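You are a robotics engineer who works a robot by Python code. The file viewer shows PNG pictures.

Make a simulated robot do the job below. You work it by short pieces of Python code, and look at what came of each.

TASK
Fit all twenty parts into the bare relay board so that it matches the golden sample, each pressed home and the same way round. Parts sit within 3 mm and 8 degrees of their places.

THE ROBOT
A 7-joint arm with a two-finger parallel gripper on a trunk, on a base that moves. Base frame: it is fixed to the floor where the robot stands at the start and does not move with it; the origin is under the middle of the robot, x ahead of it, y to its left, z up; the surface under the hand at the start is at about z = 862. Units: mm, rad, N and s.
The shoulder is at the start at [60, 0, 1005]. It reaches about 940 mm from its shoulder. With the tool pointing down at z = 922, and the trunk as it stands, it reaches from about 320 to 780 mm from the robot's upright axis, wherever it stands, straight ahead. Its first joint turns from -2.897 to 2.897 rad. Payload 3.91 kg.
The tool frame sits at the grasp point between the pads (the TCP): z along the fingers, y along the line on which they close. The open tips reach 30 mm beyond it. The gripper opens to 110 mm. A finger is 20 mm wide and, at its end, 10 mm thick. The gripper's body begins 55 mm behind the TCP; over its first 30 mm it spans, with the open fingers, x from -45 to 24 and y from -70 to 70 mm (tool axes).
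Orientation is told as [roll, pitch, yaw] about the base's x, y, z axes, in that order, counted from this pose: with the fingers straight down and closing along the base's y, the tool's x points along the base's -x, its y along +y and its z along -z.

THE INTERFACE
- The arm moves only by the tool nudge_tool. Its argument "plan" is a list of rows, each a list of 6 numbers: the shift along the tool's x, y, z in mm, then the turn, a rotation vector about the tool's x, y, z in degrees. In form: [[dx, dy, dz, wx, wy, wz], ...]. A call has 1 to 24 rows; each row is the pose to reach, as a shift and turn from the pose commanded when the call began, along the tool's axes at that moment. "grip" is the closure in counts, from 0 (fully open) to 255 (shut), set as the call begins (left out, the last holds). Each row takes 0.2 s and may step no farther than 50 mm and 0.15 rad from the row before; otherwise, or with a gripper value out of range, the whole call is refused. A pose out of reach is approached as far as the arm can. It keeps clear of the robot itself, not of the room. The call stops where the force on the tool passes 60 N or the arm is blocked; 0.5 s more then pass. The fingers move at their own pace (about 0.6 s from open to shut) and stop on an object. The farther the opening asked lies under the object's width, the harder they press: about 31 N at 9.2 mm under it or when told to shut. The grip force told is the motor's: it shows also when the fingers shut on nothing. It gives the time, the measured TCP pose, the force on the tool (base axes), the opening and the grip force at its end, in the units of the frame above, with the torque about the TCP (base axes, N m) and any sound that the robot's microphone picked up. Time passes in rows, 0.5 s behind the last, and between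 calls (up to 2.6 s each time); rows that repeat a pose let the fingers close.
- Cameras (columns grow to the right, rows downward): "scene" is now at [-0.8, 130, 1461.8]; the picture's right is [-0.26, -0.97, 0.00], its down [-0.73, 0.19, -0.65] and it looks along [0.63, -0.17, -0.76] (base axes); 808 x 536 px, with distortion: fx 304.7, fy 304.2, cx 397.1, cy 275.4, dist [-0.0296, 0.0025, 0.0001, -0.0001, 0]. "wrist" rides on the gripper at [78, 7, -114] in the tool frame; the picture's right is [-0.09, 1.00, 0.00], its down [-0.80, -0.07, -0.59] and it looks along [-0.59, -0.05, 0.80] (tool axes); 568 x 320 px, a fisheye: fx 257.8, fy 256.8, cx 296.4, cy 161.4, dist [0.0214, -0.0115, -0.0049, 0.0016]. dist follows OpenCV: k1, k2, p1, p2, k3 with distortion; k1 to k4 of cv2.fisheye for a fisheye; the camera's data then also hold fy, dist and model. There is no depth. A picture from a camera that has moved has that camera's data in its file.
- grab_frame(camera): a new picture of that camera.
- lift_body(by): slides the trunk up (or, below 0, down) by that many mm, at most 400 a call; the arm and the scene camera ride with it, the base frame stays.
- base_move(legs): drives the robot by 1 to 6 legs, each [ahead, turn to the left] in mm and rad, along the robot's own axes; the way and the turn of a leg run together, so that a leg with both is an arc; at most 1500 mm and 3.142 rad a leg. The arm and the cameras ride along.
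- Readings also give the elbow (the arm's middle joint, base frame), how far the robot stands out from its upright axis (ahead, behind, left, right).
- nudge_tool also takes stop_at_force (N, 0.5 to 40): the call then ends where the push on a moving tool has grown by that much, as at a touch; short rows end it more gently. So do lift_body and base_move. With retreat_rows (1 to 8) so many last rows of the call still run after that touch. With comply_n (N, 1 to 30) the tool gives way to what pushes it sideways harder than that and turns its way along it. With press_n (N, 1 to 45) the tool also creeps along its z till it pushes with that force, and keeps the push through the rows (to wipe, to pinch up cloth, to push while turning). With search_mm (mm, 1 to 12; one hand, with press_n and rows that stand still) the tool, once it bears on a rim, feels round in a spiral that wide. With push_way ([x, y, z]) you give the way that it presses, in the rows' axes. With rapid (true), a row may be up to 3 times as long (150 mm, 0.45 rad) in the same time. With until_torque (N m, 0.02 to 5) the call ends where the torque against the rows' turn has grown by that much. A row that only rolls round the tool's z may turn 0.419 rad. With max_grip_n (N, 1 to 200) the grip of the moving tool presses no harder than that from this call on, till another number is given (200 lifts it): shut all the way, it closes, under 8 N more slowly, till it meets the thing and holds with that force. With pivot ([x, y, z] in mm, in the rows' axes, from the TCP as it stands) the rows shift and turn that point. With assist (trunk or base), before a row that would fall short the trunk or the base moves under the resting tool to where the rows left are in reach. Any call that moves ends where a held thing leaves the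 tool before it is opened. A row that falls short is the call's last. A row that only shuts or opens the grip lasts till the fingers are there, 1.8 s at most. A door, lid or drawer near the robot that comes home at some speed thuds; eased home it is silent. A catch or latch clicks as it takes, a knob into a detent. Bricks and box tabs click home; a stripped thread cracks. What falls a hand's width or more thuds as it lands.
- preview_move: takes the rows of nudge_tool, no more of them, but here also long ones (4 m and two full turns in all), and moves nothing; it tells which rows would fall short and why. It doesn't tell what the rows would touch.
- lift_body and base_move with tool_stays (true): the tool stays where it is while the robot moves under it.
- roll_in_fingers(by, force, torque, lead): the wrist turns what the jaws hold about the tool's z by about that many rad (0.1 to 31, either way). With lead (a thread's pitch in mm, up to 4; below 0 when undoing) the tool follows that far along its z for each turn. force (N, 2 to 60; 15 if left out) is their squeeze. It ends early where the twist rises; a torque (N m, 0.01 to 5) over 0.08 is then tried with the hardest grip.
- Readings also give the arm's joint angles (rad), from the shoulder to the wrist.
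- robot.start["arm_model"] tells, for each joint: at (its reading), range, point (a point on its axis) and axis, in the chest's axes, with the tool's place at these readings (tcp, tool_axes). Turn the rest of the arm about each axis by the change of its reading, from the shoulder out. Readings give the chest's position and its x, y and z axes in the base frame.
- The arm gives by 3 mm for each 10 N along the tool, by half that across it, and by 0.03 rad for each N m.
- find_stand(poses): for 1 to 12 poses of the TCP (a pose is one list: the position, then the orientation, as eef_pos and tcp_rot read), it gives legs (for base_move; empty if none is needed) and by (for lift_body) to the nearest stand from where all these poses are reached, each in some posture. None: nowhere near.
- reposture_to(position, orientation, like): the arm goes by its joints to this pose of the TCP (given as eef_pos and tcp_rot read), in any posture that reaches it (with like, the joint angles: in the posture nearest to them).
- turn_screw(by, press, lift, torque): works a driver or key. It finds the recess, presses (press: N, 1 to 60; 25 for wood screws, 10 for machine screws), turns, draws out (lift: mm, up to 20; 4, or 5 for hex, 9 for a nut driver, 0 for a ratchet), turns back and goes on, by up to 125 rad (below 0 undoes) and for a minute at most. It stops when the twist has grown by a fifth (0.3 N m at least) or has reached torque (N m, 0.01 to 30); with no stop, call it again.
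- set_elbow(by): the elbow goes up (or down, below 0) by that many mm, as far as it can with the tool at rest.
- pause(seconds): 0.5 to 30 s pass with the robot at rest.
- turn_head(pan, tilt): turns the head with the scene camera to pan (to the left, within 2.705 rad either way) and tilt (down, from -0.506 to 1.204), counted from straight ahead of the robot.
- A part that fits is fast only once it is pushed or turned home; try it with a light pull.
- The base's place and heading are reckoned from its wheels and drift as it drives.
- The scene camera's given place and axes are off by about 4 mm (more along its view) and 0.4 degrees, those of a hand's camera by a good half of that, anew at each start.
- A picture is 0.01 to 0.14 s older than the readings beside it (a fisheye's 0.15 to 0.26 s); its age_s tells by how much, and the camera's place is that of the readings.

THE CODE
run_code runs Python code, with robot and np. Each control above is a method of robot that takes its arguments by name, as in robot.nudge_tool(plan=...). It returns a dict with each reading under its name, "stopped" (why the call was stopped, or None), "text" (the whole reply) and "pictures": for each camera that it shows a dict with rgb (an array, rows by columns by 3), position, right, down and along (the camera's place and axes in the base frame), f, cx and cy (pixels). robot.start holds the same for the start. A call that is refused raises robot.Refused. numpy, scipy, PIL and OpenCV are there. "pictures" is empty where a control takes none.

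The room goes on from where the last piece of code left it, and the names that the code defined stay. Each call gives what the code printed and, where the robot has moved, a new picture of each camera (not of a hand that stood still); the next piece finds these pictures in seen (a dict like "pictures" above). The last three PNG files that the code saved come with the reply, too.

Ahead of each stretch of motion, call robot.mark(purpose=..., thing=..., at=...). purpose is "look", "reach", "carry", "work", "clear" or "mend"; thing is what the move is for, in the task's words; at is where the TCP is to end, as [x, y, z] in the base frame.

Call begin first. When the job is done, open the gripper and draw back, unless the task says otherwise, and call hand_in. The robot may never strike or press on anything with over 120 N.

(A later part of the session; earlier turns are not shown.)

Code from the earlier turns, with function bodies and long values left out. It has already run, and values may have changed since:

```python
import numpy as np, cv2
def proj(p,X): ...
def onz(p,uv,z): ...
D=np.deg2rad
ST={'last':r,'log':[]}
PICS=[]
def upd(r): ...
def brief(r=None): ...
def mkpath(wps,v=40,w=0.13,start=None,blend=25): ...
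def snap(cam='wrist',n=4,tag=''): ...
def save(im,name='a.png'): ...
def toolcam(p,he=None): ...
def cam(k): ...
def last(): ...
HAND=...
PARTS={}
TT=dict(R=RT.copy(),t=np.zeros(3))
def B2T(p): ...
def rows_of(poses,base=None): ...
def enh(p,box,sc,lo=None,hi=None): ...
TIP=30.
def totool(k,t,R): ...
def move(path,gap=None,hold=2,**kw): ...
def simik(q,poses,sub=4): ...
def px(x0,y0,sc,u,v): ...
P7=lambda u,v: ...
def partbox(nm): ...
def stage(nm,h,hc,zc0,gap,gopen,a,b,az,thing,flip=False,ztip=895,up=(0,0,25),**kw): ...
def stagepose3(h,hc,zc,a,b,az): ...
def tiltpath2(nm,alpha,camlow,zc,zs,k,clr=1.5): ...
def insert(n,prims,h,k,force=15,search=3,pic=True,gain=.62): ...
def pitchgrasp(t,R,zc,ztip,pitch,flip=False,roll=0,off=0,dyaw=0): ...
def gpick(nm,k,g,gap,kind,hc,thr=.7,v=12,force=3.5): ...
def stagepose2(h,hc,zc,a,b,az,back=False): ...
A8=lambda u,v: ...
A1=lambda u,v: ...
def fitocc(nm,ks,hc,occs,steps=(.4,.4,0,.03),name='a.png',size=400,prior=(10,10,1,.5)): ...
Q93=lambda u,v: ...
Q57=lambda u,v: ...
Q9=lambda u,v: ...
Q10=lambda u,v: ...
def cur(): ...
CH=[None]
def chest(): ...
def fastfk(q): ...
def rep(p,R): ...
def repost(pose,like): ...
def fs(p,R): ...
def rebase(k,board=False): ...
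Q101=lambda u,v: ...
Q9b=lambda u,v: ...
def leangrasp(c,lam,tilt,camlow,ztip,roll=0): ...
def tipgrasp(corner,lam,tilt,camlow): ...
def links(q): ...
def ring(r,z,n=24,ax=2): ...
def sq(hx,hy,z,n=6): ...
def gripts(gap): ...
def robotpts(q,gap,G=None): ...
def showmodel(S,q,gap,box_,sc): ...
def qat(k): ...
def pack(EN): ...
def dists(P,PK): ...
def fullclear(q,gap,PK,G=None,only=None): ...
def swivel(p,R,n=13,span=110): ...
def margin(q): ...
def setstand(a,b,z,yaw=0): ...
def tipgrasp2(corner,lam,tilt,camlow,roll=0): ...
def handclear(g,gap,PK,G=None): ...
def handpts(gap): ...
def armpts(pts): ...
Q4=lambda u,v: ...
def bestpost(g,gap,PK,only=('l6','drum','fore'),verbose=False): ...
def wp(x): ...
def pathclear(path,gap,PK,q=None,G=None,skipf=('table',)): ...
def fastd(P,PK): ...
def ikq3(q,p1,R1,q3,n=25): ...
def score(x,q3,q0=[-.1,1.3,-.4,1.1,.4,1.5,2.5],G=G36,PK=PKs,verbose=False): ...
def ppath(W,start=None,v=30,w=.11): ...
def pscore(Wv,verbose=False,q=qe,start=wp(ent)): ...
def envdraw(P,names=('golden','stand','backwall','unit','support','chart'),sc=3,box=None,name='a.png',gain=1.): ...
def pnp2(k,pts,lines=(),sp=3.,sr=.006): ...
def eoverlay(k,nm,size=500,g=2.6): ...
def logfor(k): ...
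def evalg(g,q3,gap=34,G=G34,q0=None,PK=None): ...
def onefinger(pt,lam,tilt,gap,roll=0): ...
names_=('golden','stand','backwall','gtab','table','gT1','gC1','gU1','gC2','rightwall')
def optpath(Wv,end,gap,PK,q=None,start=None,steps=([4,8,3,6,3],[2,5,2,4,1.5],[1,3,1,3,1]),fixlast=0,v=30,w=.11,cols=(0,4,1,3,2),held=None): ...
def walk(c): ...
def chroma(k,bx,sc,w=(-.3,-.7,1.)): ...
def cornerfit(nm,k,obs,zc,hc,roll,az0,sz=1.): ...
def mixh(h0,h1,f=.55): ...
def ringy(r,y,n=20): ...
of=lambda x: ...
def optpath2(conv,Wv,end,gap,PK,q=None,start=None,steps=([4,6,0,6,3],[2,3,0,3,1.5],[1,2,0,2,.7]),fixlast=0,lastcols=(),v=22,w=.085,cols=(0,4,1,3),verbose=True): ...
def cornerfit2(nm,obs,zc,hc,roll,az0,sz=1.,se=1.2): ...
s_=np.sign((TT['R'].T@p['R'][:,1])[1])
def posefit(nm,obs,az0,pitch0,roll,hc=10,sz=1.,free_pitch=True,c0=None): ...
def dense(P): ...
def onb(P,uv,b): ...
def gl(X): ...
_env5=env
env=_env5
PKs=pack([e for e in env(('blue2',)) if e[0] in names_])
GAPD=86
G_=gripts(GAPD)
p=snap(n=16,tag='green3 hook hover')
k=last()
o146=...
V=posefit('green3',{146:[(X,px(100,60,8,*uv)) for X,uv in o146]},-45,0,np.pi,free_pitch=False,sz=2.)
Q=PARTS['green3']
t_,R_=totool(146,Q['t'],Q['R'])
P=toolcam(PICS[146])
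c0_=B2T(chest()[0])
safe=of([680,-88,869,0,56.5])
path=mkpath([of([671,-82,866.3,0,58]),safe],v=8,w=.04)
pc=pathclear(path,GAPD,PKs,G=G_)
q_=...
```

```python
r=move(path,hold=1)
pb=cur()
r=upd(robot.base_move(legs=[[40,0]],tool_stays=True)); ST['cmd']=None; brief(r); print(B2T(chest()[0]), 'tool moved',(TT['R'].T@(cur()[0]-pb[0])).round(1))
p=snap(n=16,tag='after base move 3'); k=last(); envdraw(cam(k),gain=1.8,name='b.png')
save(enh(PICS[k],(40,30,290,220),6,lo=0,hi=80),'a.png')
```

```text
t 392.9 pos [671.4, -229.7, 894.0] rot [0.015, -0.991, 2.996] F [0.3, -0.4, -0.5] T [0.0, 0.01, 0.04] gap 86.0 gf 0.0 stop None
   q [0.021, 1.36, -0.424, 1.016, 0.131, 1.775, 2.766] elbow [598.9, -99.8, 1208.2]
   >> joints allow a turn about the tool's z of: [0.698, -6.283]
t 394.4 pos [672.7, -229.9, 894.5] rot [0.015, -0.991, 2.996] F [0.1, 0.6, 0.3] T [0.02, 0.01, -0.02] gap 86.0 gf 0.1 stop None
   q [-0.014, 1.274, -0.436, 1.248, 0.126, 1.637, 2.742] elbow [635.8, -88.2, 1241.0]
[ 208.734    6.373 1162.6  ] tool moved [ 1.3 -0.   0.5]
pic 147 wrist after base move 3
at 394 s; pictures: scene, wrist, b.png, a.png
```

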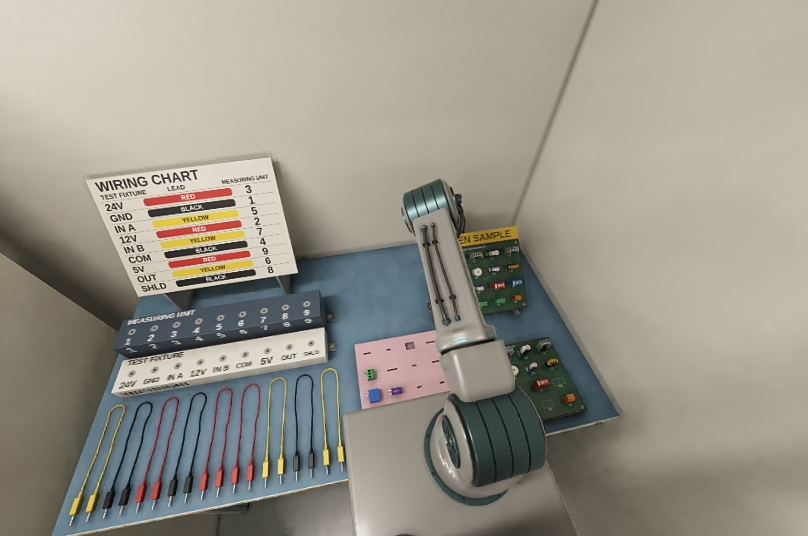

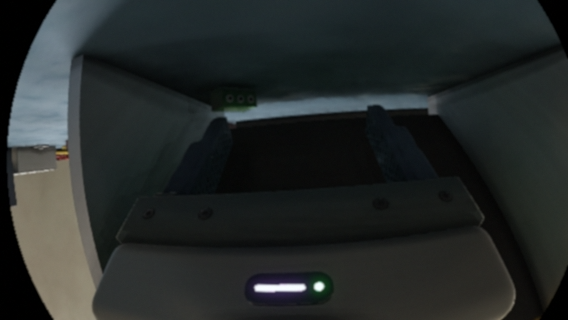

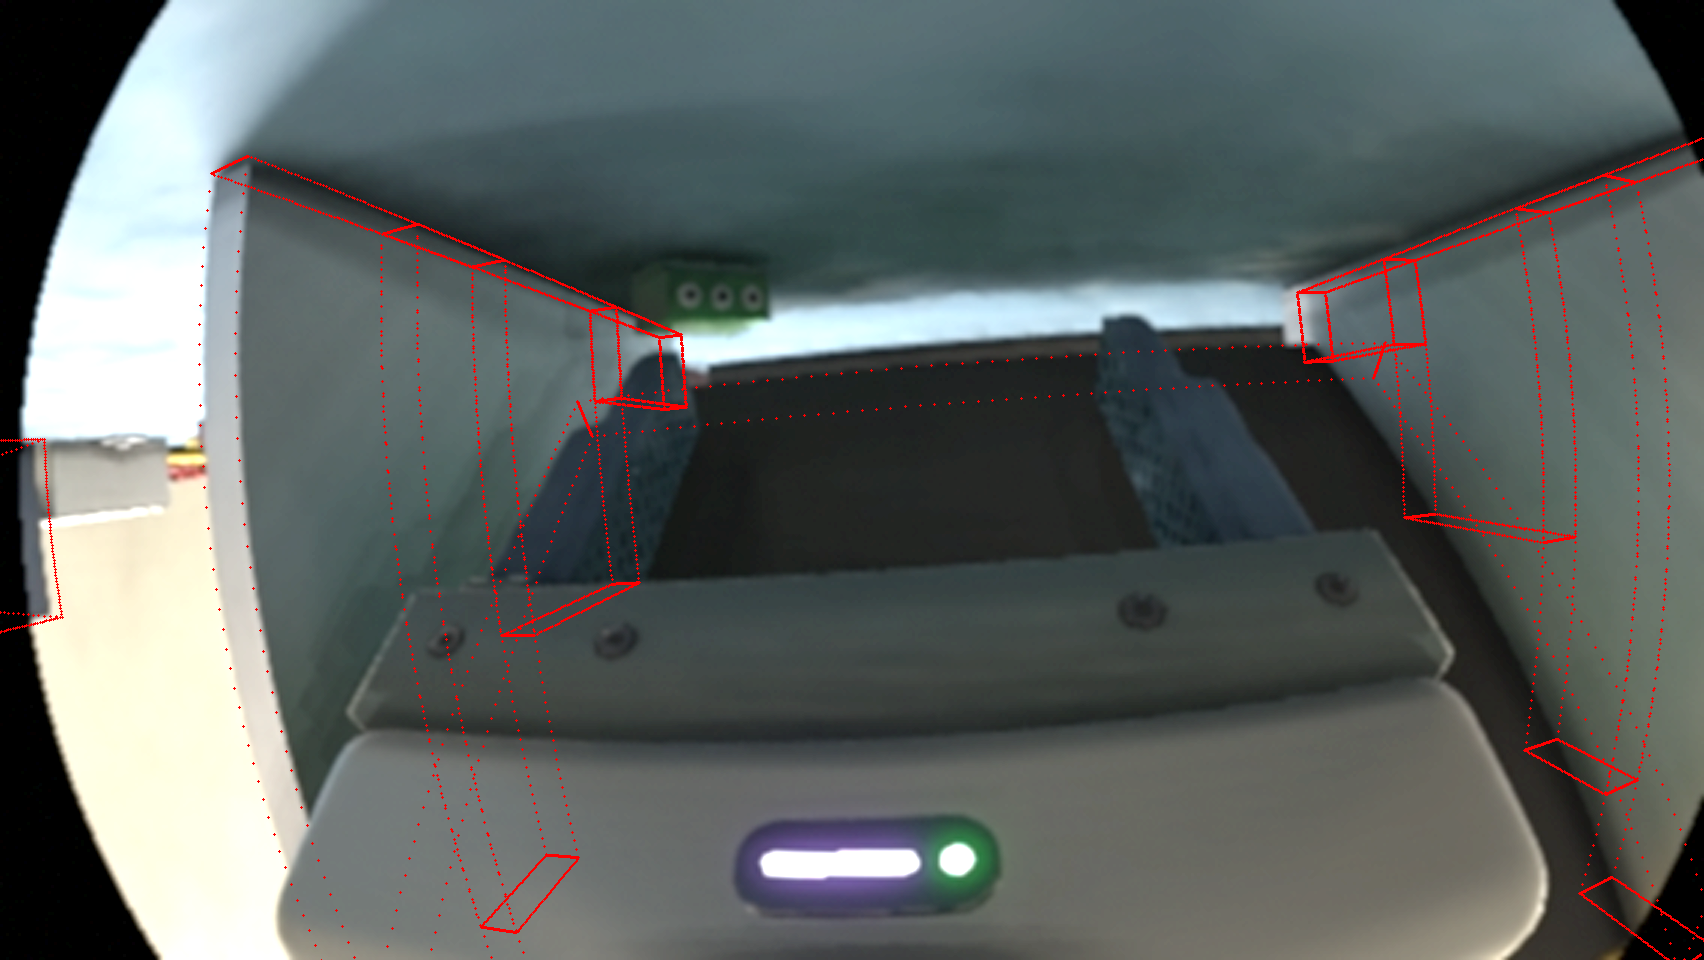

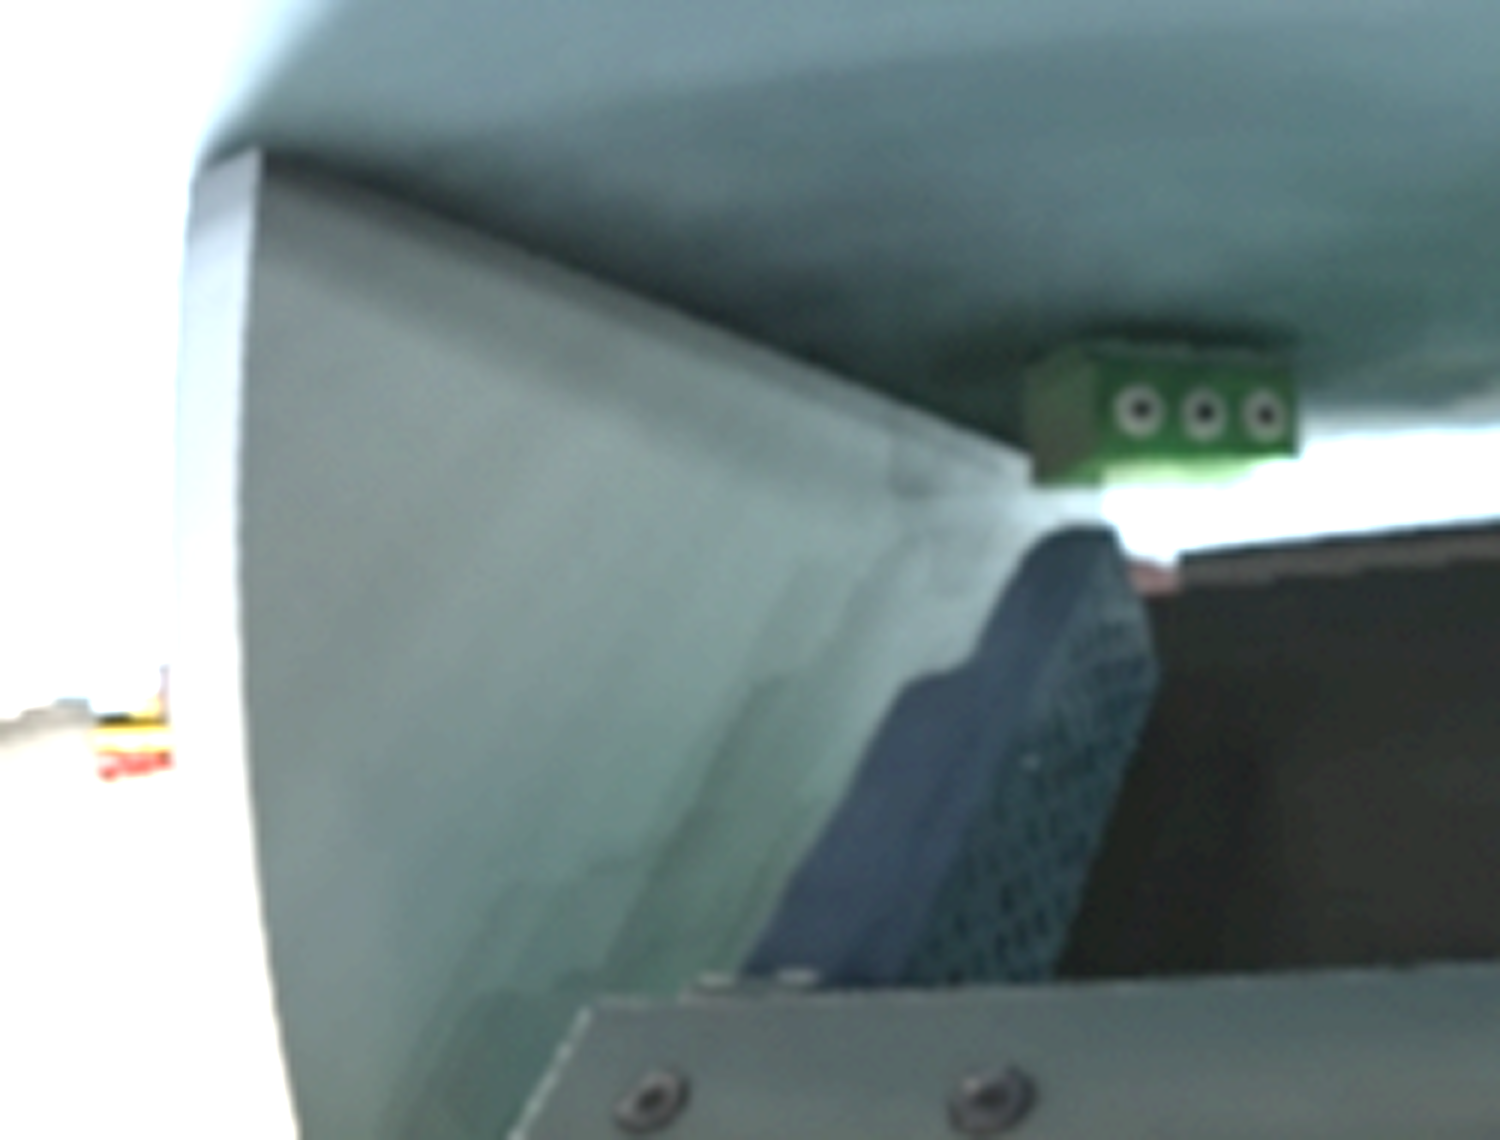

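```python
o147=[((1.5,-7.5,19.3),(1141,409)),((1.5,0,19.3),(1205,412)),((1.5,7.5,19.3),(1266,415)),((6.9,-12.1,19.4),(1098,462)),((6.9,-12.1,0.2),(1032,487)),((6.9,12.1,19.4),(1299,457))]
V=posefit('green3',{147:[(X,px(40,30,6,*uv)) for X,uv in o147]},-43,0,np.pi,free_pitch=False,sz=2.); print(V[[0,2,5,7]].round(1))
for k,bx,sc,uv in [(147,(40,30),6,(262,150)),(144,(40,30),6,(195,118)),(145,(40,30),6,(442,200))]: print(k,B2T(onz(cam(k),np.array(px(*bx,sc,*uv)),850)).round(1))
for k,bx,sc,uv in [(147,(40,30),6,(1000,440)),(144,(40,30),6,(990,465)),(146,(100,60),8,(930,362))]: print(k,B2T(onz(cam(k),np.array(px(*bx,sc,*uv)),850)).round(1))
```

```text
green3 c [669.7 -94.1 856.9] az -42.7 pitch 0.0 hand z error [-0.3] res [ 0.1 -0.9 -0.4 -1.2 -0.6 -1.4 -0.8  1.6 -1.7  0.6  1.7  1.3  2.1 -0.2]
[[ 670.7  -78.3  863.8]
 [ 685.1  -91.6  863.8]
 [ 654.1  -96.4  863.8]
 [ 668.5 -109.7  863.8]]
147 [767.6 -59.6 850. ]
144 [768.9 -60.6 850. ]
145 [768.9 -61.4 850. ]
147 [635.4 -60.7 850. ]
144 [632.4 -60.3 850. ]
146 [626.7 -61.5 850. ]
at 394 s; pictures: none, as the robot has not moved
```

```python
path=mkpath([of([669,-80,865.8,0,59]),of([660.5,-79,864.3,0,60.4])],v=5,w=.03)+[of([660.3,-79,z,0,t]) for z,t in((863.3,60.1),(862,59.6),(860.8,59.1),(859.8,58.7))]
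pc=pathclear(path,GAPD,PKs,G=G_); print([c[0] for c in pc])
r=move(path,hold=2,stop_at_force=2.5)
p=snap(n=16,tag='green3 hooked'); k=last(); print('tip edge',B2T(p['tcp']+p['R']@[10,s_*(GAPD/2+5),TIP]))
save(enh(PICS[k],(180,60,310,160),11,lo=0,hi=80),'a.png')
```

```text
[(7.1, 'body', 'golden'), (6.9, 'body', 'golden'), (6.7, 'body', 'golden'), (5.9, 'body', 'stand'), (3.4, 'cam', 'table'), (2.2, 'cam', 'table'), (2.1, 'cam', 'table'), (2.2, 'cam', 'table'), (2.4, 'cam', 'table'), (2.5, 'cam', 'table')]
t 396.9 pos [655.3, -219.0, 884.7] rot [0.002, -1.025, 2.996] F [-0.13, -0.27, 0.09] T [0.03, 0.02, 0.01] gap 86.0 gf 0.0 stop None
   q [-0.028, 1.279, -0.433, 1.306, 0.134, 1.614, 2.745] elbow [637.0, -86.3, 1240.4]
   >> joints allow a turn about the tool's z of: [0.873, -6.283]
pic 148 wrist green3 hooked
tip edge [660.789 -78.535 860.53 ]
at 397 s; pictures: scene, wrist, a.png
```

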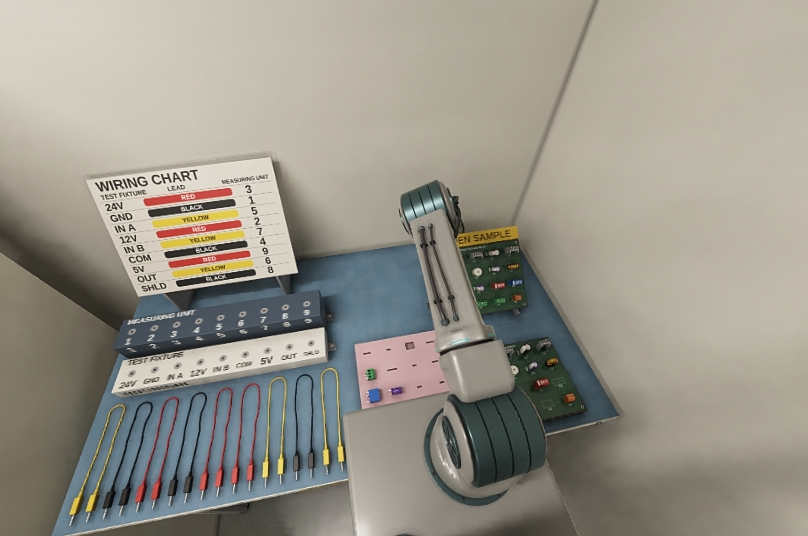

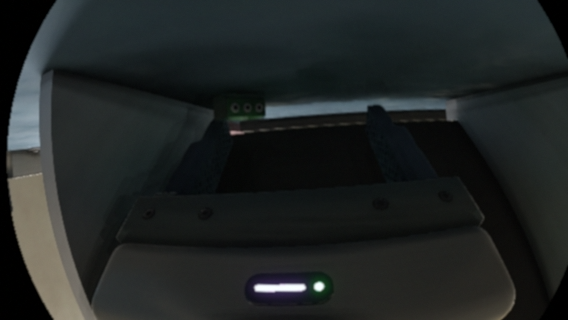

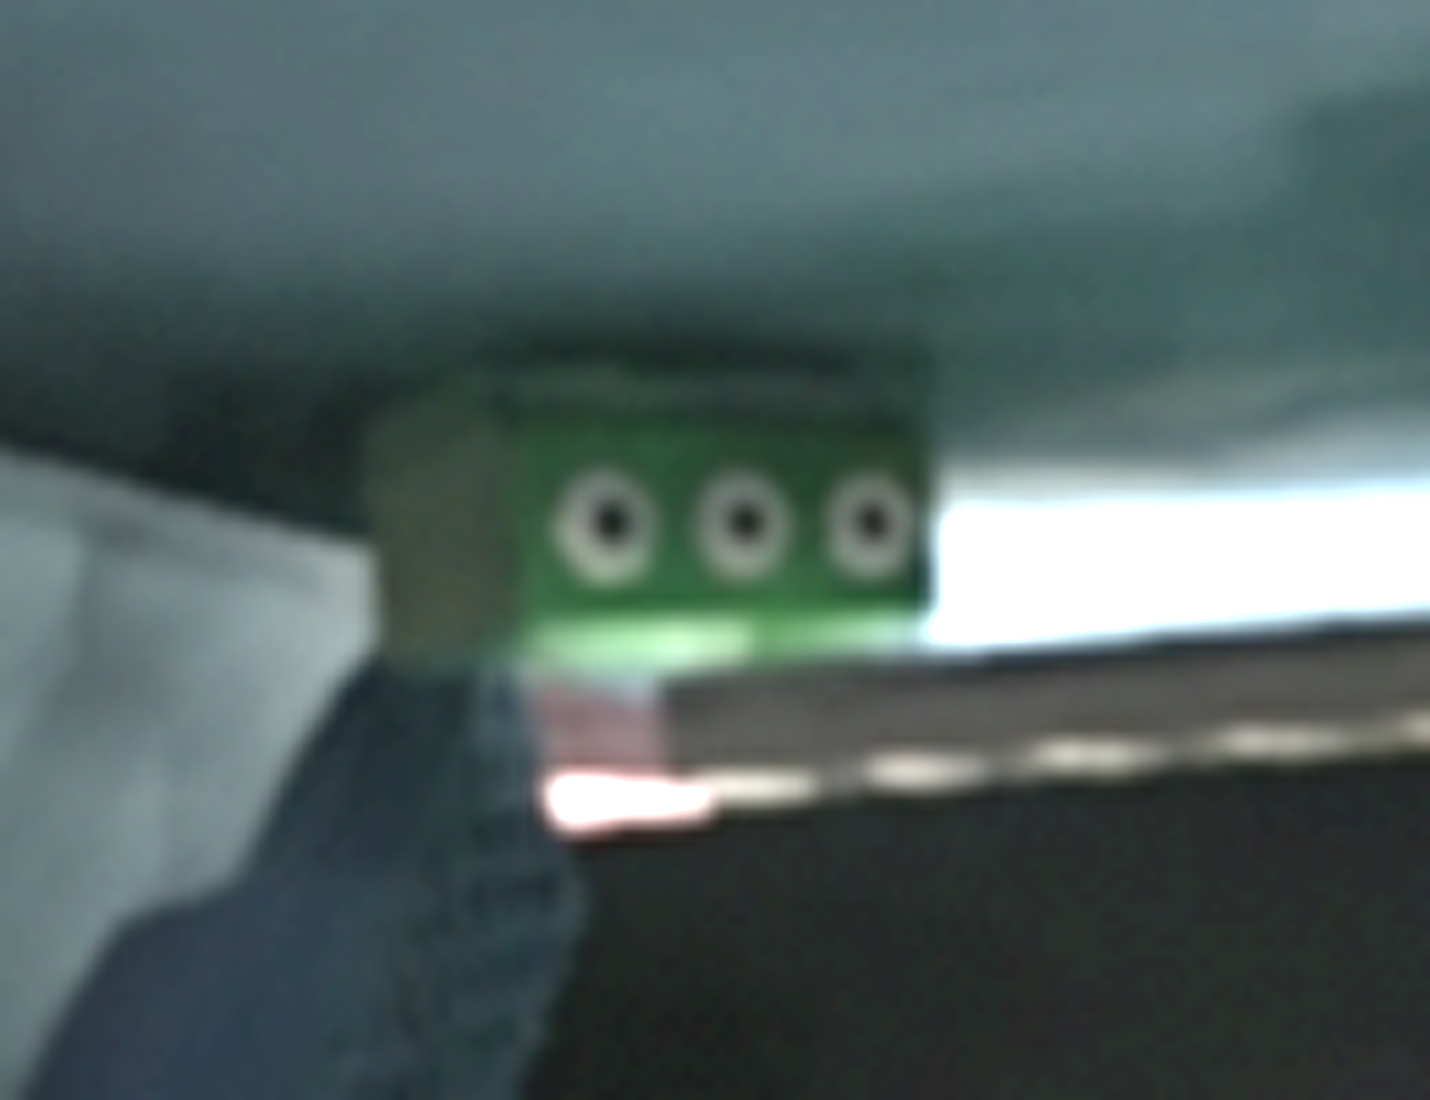

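```python
o148=[((1.5,-7.5,19.3),(611,521)),((1.5,0,19.3),(745,521)),((1.5,7.5,19.3),(873,521)),((6.9,-12.1,19.4),(522,622)),((6.9,-12.1,0.2),(385,668)),((6.9,12.1,19.4),(930,612))]
V=posefit('green3',{148:[(X,px(180,60,11,*uv)) for X,uv in o148]},-43,0,np.pi,free_pitch=False,sz=2.); Q=PARTS['green3']
t_,R_=totool(148,Q['t'],Q['R']); print('tip flat in part frame',[(R_.T@(np.array([10,s_*(43+d),TIP])-t_)).round(1) for d in(0,6.5)])
def R2(a): return np.array([[np.cos(a),-np.sin(a)],[np.sin(a),np.cos(a)]])
def pushsim(x0,part,wps,fing,mu,c=12.,step=.25,track=None):
    """x0=(a,b,az) of the centre of friction; part: polygon (ccw) in its frame; wps: (a,b,lam deg); fing: list of polygons (ccw)"""
    x=np.array(x0,float); M=np.diag([1,1,1/c**2]); part=np.array(part,float); wps=np.array(wps,float)
    def pen(P,Qp):
        E_=np.roll(Qp,-1,0)-Qp; N=np.c_[E_[:,1],-E_[:,0]]/np.linalg.norm(E_,axis=1)[:,None]; d=np.einsum('pij,ij->pi',P[:,None]-Qp[None],N); j=d.argmax(1); dd=d.max(1)
        return [(P[i],N[j[i]],dd[i]) for i in range(len(P)) if dd[i]<.3]
    for w0,w1 in zip(wps[:-1],wps[1:]):
        n=max(1,int(np.ceil(max(np.linalg.norm((w1-w0)[:2]),abs(w1-w0)[2]*.3)/step)))
        for i in range(n):
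            f=w0+(w1-w0)*i/n; df=(w1-w0)/n; P=part@R2(x[2]).T+x[:2]; C=[]
            for F in fing:
                Fw=np.array(F)@R2(D(f[2])).T+f[:2]; C+=[(p,-nn,d) for p,nn,d in pen(Fw,P)]+[(p,nn,d) for p,nn,d in pen(P,Fw)]
            v=np.zeros(3); L=np.zeros((len(C),2))
            for it in range(25 if C else 0):
                for j,(p,nn,d) in enumerate(C):
                    r=p-x[:2]; rf=p-f[:2]; u=df[:2]+D(df[2])*np.array([-rf[1],rf[0]])
                    for ax,e in enumerate((nn,np.array([-nn[1],nn[0]]))):
                        J=np.r_[e,r[0]*e[1]-r[1]*e[0]]; l=L[j,ax]+(u@e-(d if d>0 else d*.3)*(ax==0)-J@v)/(J@M@J)
                        l=max(l,0) if ax==0 else np.clip(l,-mu*L[j,0],mu*L[j,0]); v+=M@J*(l-L[j,ax]); L[j,ax]=l
            x+=v
        if track is not None: track.append((x[0].round(1),x[1].round(1),np.rad2deg(x[2]).round()))
    return x
partX=[(-9.3,-12.3),(10.3,-12.3),(10.3,12.3),(-9.3,12.3)]; fingL=[[(-2,-5),(4.7,-5),(4.7,3),(-2,3)]]
cands={'A':[(-0,-30),(15,-45),(50,-55)],'B':[(0,-22),(12,-36),(50,-50)],'C':[(2,-35),(12,-50),(50,-55)],'D':[(4,-30),(18,-48),(50,-60)],'E':[(0,-15),(15,-32),(50,-52)],'F':[(0,-45)],'G':[(5,-48)]}
for nm,w in cands.items():
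    for mu in (.5,1.,2.):
        tr=[]; pushsim([669.5,-94.6,D(-42)],partX,[(660.8,-78.5,0)]+[(660.8+a,-78.5+b,0) for a,b in w],fingL,mu,track=tr); print(nm,mu,[tuple(map(float,t)) for t in tr])
```

```text
green3 c [667.7 -93.4 856.9] az -43.1 pitch 0.0 hand z error [-0.2] res [ 0.1 -0.8 -0.9 -1.7 -0.9 -2.7 -0.7  2.3  0.7  0.3  0.7  2.7  1.1 -0.1]
tip flat in part frame [array([ 3.6, -2.4, -1.8]), array([ 3.6, -7.2, -6.2])]
A 0.5 [(676.9, -108.0, -17.0), (687.5, -112.3, 19.0), (695.6, -111.1, 53.0)]
A 1.0 [(675.1, -113.1, -12.0), (690.7, -124.2, 11.0), (724.8, -136.2, 0.0)]
A 2.0 [(674.6, -116.3, -4.0), (689.8, -130.6, 0.0), (724.8, -140.6, 0.0)]
B 0.5 [(675.4, -106.3, -25.0), (686.9, -113.3, 2.0), (722.9, -119.8, 33.0)]
B 1.0 [(673.6, -110.5, -19.0), (686.8, -121.6, -1.0), (724.8, -135.5, 0.0)]
B 2.0 [(673.3, -112.2, -15.0), (686.4, -124.8, -5.0), (718.8, -143.3, -46.0)]
C 0.5 [(678.8, -110.6, -13.0), (684.0, -113.2, 14.0), (690.1, -112.3, 46.0)]
C 1.0 [(677.1, -117.0, -8.0), (687.1, -125.3, 15.0), (723.6, -125.4, 46.0)]
C 2.0 [(676.8, -120.1, -0.0), (688.5, -133.1, 11.0), (724.6, -140.9, -5.0)]
D 0.5 [(679.5, -113.0, -19.0), (692.3, -119.8, 11.0), (706.9, -119.0, 53.0)]
D 1.0 [(677.6, -119.1, -15.0), (692.8, -133.5, 0.0), (724.8, -145.5, 0.0)]
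D 2.0 [(677.5, -120.2, -13.0), (692.8, -136.3, 0.0), (722.7, -151.1, -20.0)]
E 0.5 [(673.5, -103.3, -33.0), (689.7, -116.6, -9.0), (724.8, -133.2, 0.0)]
E 1.0 [(672.0, -106.3, -27.0), (686.6, -123.5, -30.0), (709.7, -144.9, -96.0)]
E 2.0 [(671.9, -106.6, -26.0), (686.1, -124.1, -31.0), (708.7, -145.1, -104.0)]
F 0.5 [(677.4, -108.5, -13.0)]
F 1.0 [(675.9, -114.4, -5.0)]
F 2.0 [(675.0, -117.1, -1.0)]
G 0.5 [(680.9, -113.5, -6.0)]
G 1.0 [(679.9, -121.5, -0.0)]
G 2.0 [(680.0, -125.9, 5.0)]
at 397 s; pictures: none, as the robot has not moved
```

```python
robot.mark(purpose='work',thing='rake the green terminal block out from under the sample',at=list(map(float,of([712,-128,860,0,45])[0])))
path=mkpath([of([662.5,-88,860,0,58]),of([668,-101,860,0,56.5])],v=4,w=.02)
pc=pathclear(path,GAPD,PKs,G=G_); print([c[0] for c in pc])
r=move(path,hold=1,stop_at_force=4)
p=snap(n=16,tag='green3 swept'); k=last(); print('tip edge',B2T(p['tcp']+p['R']@[10,s_*(GAPD/2+5),TIP]))
save(enh(PICS[k],(180,60,310,160),11,lo=0,hi=80),'a.png')
```

```text
[(3.6, 'cam', 'table'), (4.2, 'cam', 'table'), (4.9, 'cam', 'table'), (5.6, 'body', 'golden'), (6.0, 'body', 'golden'), (6.3, 'body', 'golden'), (6.4, 'body', 'golden')]
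t 398.8 pos [657.3, -242.5, 884.8] rot [-0.002, -0.982, 3.007] F [0.7, -0.2, 0.5] T [0.01, -0.01, -0.01] gap 86.1 gf 0.6 stop None
   q [0.005, 1.278, -0.445, 1.285, 0.124, 1.588, 2.712] elbow [631.8, -98.8, 1242.3]
   >> joints allow a turn about the tool's z of: [0.873, -6.283]
pic 149 wrist green3 swept
tip edge [ 666.745 -101.623  859.876]
at 399 s; pictures: scene, wrist, a.png
```

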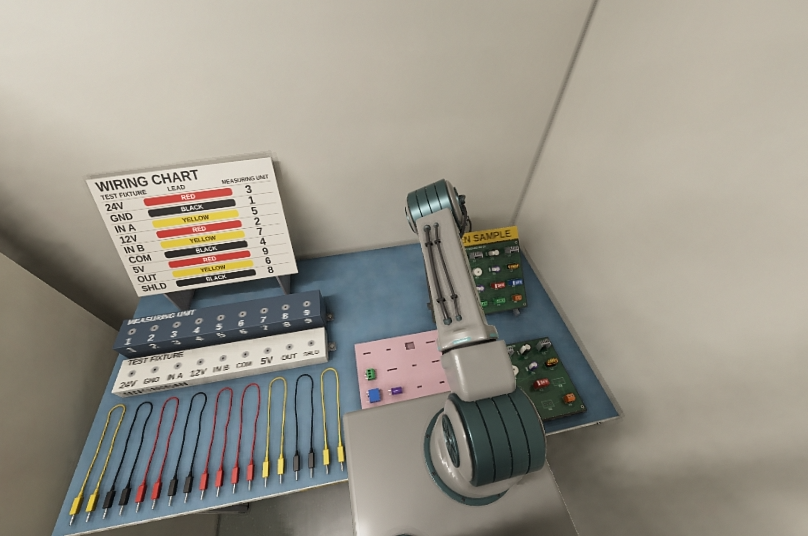

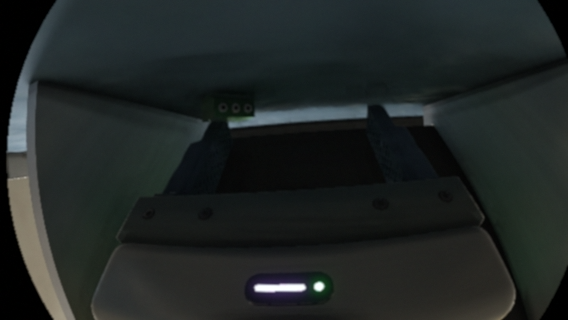

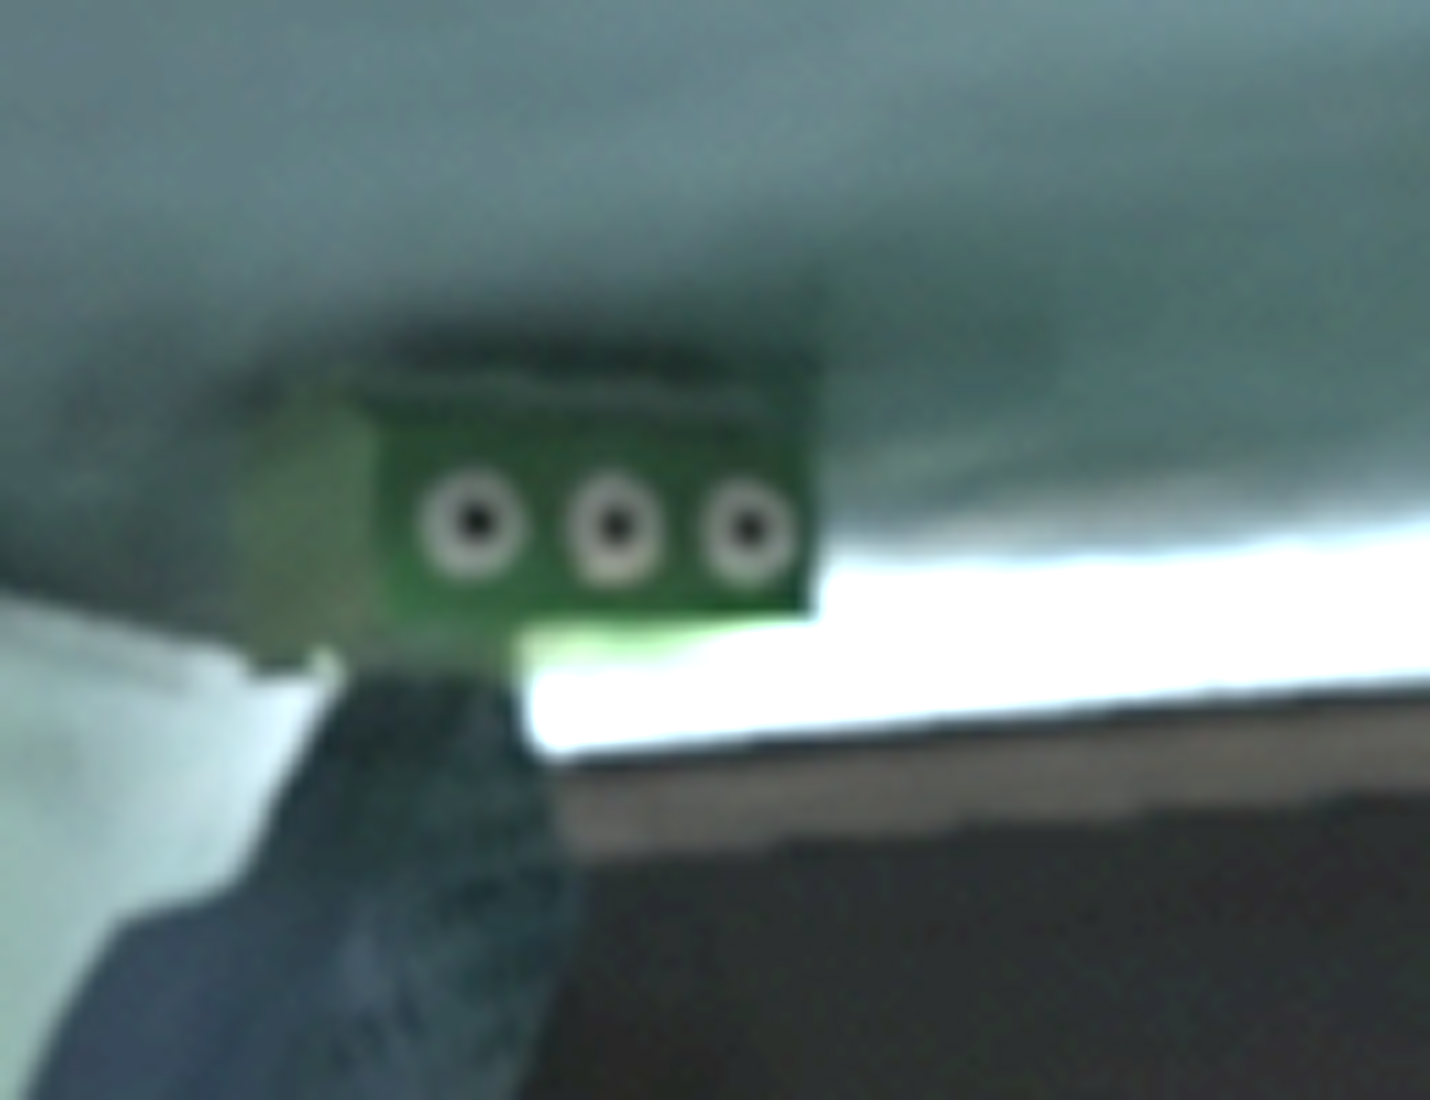

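```python
o149=[((1.5,-7.5,19.3),(477,521)),((1.5,0,19.3),(617,525)),((1.5,7.5,19.3),(749,528)),((6.9,-12.1,19.4),(385,625)),((6.9,-12.1,0.2),(247,678)),((6.9,12.1,19.4),(815,618))]
V=posefit('green3',{149:[(X,px(180,60,11,*uv)) for X,uv in o149]},-43,0,np.pi,free_pitch=False,sz=2.); Q=PARTS['green3']
t_,R_=totool(149,Q['t'],Q['R']); print('tip flat in part frame',[(R_.T@(np.array([10,s_*(43+d),TIP])-t_)).round(1) for d in(0,6.5)])
for mu in (.3,.5,.7,1.):
  for x0 in ([668.3,-93.6,D(-43)],[670,-94.6,D(-43)]):
    print(mu,np.round(pushsim(x0,partX,[(660.8,-78.5,0),(662,-88,0),(666.7,-101.6,0)],fingL,mu)*[1,1,57.3],1))
```

```text
green3 c [ 680.4 -111.2  856.9] az -44.2 pitch 0.0 hand z error [-0.7] res [ 0.1 -0.7 -1.4 -1.5 -1.3 -2.1 -0.8  1.8 -0.3  0.7  1.2  1.8  2.6 -0.3]
tip flat in part frame [array([ 3. ,  6.2, -3. ]), array([ 3. ,  1.6, -7.5])]
0.3 [ 679.1 -111.8  -35.3]
0.3 [ 680.4 -109.5  -28.1]
0.5 [ 677.1 -114.6  -36.2]
0.5 [ 679.  -112.1  -27.4]
0.7 [ 675.6 -116.3  -38. ]
0.7 [ 678.  -114.1  -27.1]
1.0 [ 675.3 -116.7  -38.2]
1.0 [ 677.9 -114.2  -27.2]
at 399 s; pictures: none, as the robot has not moved
```

```python
path=mkpath([of([679,-112.5,860,0,52.5]),of([693,-119.5,860,0,48]),of([709,-123,860,0,43.5])],v=4.5,w=.03)
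pc=pathclear(path,GAPD,PKs,G=G_); print([c[0] for c in pc])
r=move(path,hold=1,stop_at_force=4)
p=snap(n=16,tag='green3 raked'); k=last(); print('tip edge',B2T(p['tcp']+p['R']@[10,s_*(GAPD/2+5),TIP]))
save(enh(PICS[k],(180,60,310,160),11,lo=0,hi=80),'a.png')
```

```text
[(5.7, 'body', 'golden'), (6.3, 'body', 'golden'), (6.8, 'body', 'golden'), (7.3, 'body', 'golden'), (8.0, 'body', 'golden'), (8.5, 'body', 'golden'), (8.4, 'body', 'golden'), (8.8, 'body', 'golden'), (9.2, 'body', 'golden'), (9.1, 'l6', 'golden'), (9.2, 'l6', 'golden')]
t 401.4 pos [690.6, -268.6, 887.8] rot [0.003, -0.764, 2.999] F [-2.0, 1.0, 0.6] T [0.07, 0.04, 0.04] gap 86.1 gf 0.2 stop None
   q [0.04, 1.223, -0.45, 1.26, 0.173, 1.454, 2.693] elbow [628.0, -109.0, 1259.2]
   >> joints allow a turn about the tool's z of: [0.873, -6.283]
pic 150 wrist green3 raked
tip edge [ 709.433 -122.818  859.116]
at 401 s; pictures: scene, wrist, a.png
```

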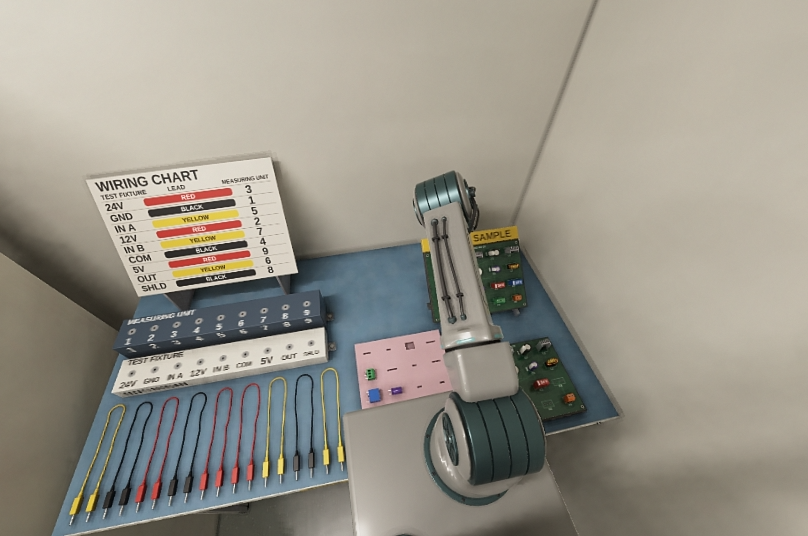

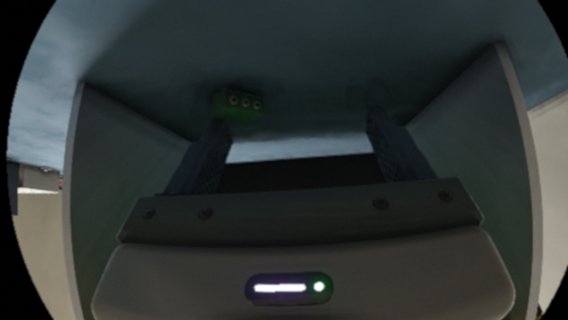

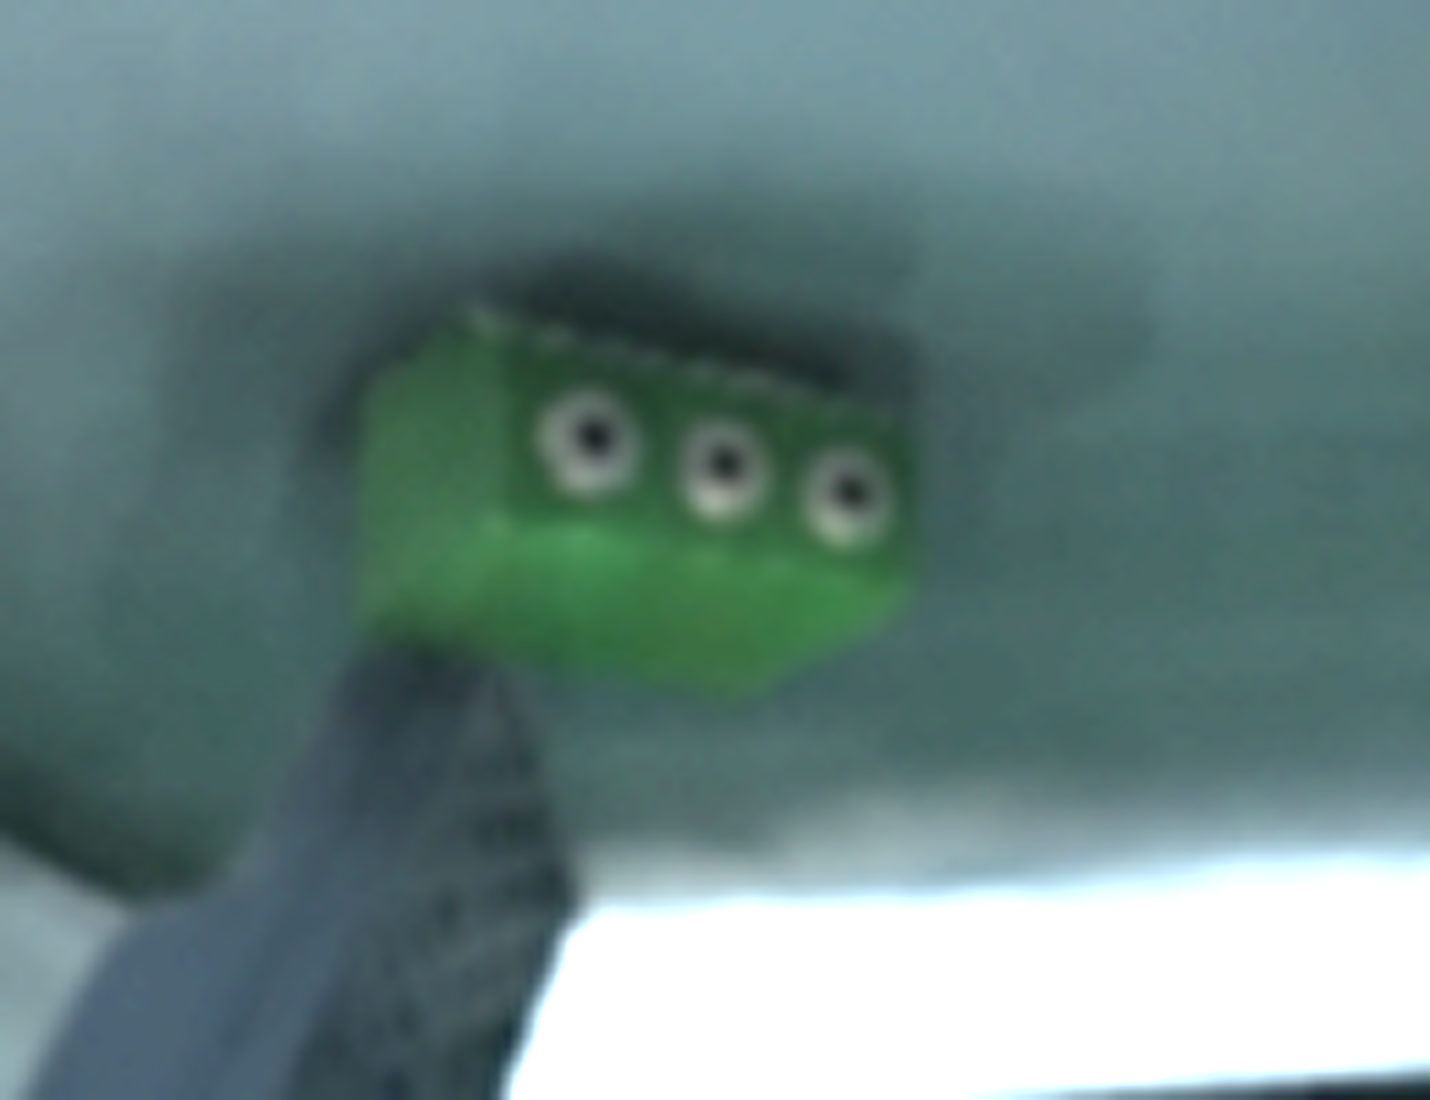

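```python
o150=[((1.5,-7.5,19.3),(595,436)),((1.5,0,19.3),(726,463)),((1.5,7.5,19.3),(851,489)),((6.9,-12.1,19.4),(500,522)),((6.9,-12.1,0.2),(365,628)),((6.9,12.1,19.4),(915,592)),((6.9,12.1,0.2),(745,700)),((-6.9,-12.1,0.2),(368,375))]
V=posefit('green3',{150:[(X,px(180,60,11,*uv)) for X,uv in o150]},-43,0,np.pi,free_pitch=False,sz=1.5); Q=PARTS['green3']
t_,R_=totool(150,Q['t'],Q['R']); print('tip flat in part frame',[(R_.T@(np.array([10,s_*(43+d),TIP])-t_)).round(1) for d in(0,6.5)])
cg=B2T(Q['t']+Q['R']@[0,0,17]); print(cg)
for lam in (-20,-28,-36,-44):
    res=[]
    for tilt in (38,41,44,47):
        for q3 in (-1.3,-1.15,-1.,-.85,-.7,-.55):
            s=evalg(tipgrasp2([cg[0],cg[1],852],lam,tilt,True),q3)
            if s[2] is not None and s[2][6]<2.95: res.append((round(float(s[0]),1),tilt,q3,s[1][:3],s[2][6].round(2),B2T(links(s[2])[2][3]).round()))
    res.sort(key=lambda r:-r[0]); print(lam,res[:1])
```

```text
green3 c [ 718.  -137.1  856.9] az -44.3 pitch 0.0 hand z error [0.5] res [ 0.6 -0.2 -1.6 -0.5 -1.4 -0.9 -1.1  2.2 -2.4 -1.6  1.3  1.8  0.3 -0.8 -0.7 -0.2  6.3  0.3]
tip flat in part frame [array([ 2.2, -0.6, -2.6]), array([ 2.2, -5.3, -7.2])]
[ 723.025 -141.991  856.91 ]
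-20 [(15.6, 44, -0.55, [(15.6, 'drum', 'backwall'), (19.5, 'l6', 'golden'), (19.9, 'body', 'golden')], np.float64(2.86), array([ 642.,  -26., 1236.]))]
-28 [(15.7, 47, -0.55, [(15.7, 'drum', 'backwall'), (20.5, 'fore', 'golden'), (22.1, 'body', 'golden')], np.float64(2.94), array([ 642.,  -44., 1224.]))]
-36 [(10.2, 47, -0.7, [(10.2, 'fore', 'golden'), (16.0, 'l6', 'golden'), (18.3, 'body', 'golden')], np.float64(2.95), array([ 645.,  -34., 1212.]))]
-44 [(-2.5, 44, -1.0, [(-2.5, 'fore', 'golden'), (-2.0, 'l6', 'golden'), (3.4, 'drum', 'golden')], np.float64(2.88), array([ 650.,    5., 1184.]))]
at 401 s; pictures: none, as the robot has not moved
```

```python
cg=B2T(Q['t']+Q['R']@[0,0,18]); gG=tipgrasp2([cg[0]+.5,cg[1],852],-33,47,True); pre=tipgrasp2([cg[0]+2,cg[1]-1.5,867],-33,46,True)
path=[of([708.5,-122,864,0,44.5])]+mkpath([of([710,-120,867,-3,45]),pre],v=9,w=.08,start=of([708.5,-122,864,0,44.5]))
pc=pathclear(path,GAPD,PKs,G=G_); print([(c[0],round(c[2][6],2)) for c in pc])
for q3 in (-.55,-.7,-.85): print(q3,evalg(pre,q3,GAPD,G_)[1:],evalg(gG,q3)[1][:2])
print(robot.preview_move(plan=rows_of(path+[gG]))['text'])
```

```text
[((8.4, 'body', 'golden'), np.float64(2.69)), ((6.2, 'body', 'golden'), np.float64(2.71)), ((6.2, 'body', 'golden'), np.float64(2.76)), ((6.8, 'body', 'golden'), np.float64(2.8)), ((7.2, 'body', 'golden'), np.float64(2.85)), ((7.6, 'body', 'golden'), np.float64(2.89)), ((7.9, 'body', 'golden'), np.float64(2.94)), ((8.1, 'body', 'golden'), np.float64(2.98)), ((8.2, 'body', 'golden'), np.float64(3.03)), ((8.3, 'body', 'golden'), np.float64(3.05))]
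-0.55 ([(8.1, 'l6', 'golden'), (8.2, 'body', 'golden'), (12.9, 'wrist', 'golden'), (22.4, 'drum', 'backwall')], array([ 0.103,  1.285, -0.55 ,  1.163,  0.569,  1.67 ,  2.991])) [(15.6, 'fore', 'golden'), (20.5, 'body', 'golden')]
-0.7 ([(7.5, 'l6', 'golden'), (8.2, 'body', 'golden'), (12.9, 'wrist', 'golden'), (22.1, 'drum', 'backwall')], array([ 0.034,  1.333, -0.7  ,  1.163,  0.688,  1.722,  2.918])) [(14.3, 'fore', 'golden'), (20.2, 'l6', 'golden')]
-0.85 ([(7.3, 'l6', 'golden'), (8.2, 'body', 'golden'), (12.8, 'wrist', 'golden'), (21.8, 'drum', 'backwall')], array([-0.028,  1.392, -0.85 ,  1.163,  0.808,  1.785,  2.85 ])) [(11.9, 'fore', 'golden'), (19.5, 'l6', 'golden')]
every row is in reach
at 401 s; pictures: scene, wrist
```

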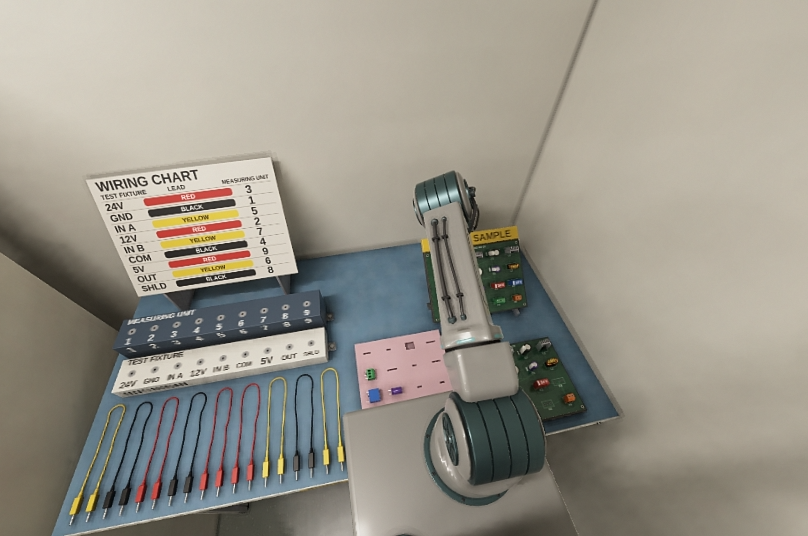

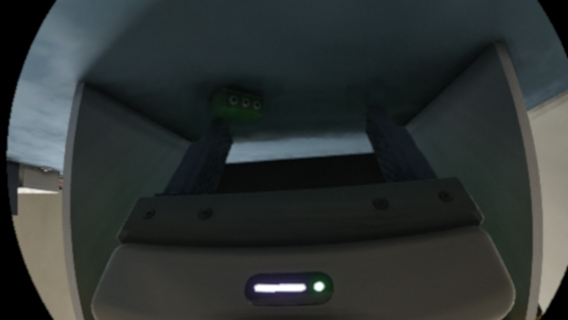

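```python
robot.mark(purpose='reach',thing='green terminal block',at=list(map(float,gG[0])))
s0=of([708.5,-121.5,862,0,44.5]); mid=tipgrasp2([cg[0]+1,cg[1]-1,857.5],-31,47,True)
path=[s0]+mkpath([of([712,-114,862,-5,45.5]),mid],v=9,w=.08,start=s0)+mkpath([gG],v=4,start=mid)
pc=pathclear(path,GAPD,PKs,G=G_); print(min(c[0] for c in pc))
r=move(path,stop_at_force=4)
p=snap(n=16,tag='green3 open'); k=last(); print('tip',B2T(p['tcp']+p['R']@[10,0,TIP]),fullclear(np.array(r['joint angles']),GAPD,PKs)[:4])
save(np.hstack([enh(PICS[k],(255,85,335,145),12,lo=0,hi=70),np.pad(eoverlay(k,'green3',size=360,g=3.),((0,360),(0,0),(0,0)))]),'a.png')
```

```text
(9.9, 'body', 'golden')
t 404.4 pos [707.5, -249.9, 880.7] rot [-0.01, -0.816, 2.435] F [0.21, 0.57, 0.17] T [0.01, -0.04, 0.01] gap 86.0 gf 0.2 stop None
   q [0.14, 1.304, -0.48, 1.141, 0.529, 1.649, 3.018] elbow [622.2, -148.2, 1231.7]
   >> joints allow a turn about the tool's z of: [0.175, -6.283]
pic 151 wrist green3 open
tip [ 724.578 -141.579  852.863] [(2.0, 'finger', 'table'), (16.7, 'fore', 'golden'), (20.5, 'body', 'golden'), (21.3, 'l6', 'golden')]
at 404 s; pictures: scene, wrist, a.png
```

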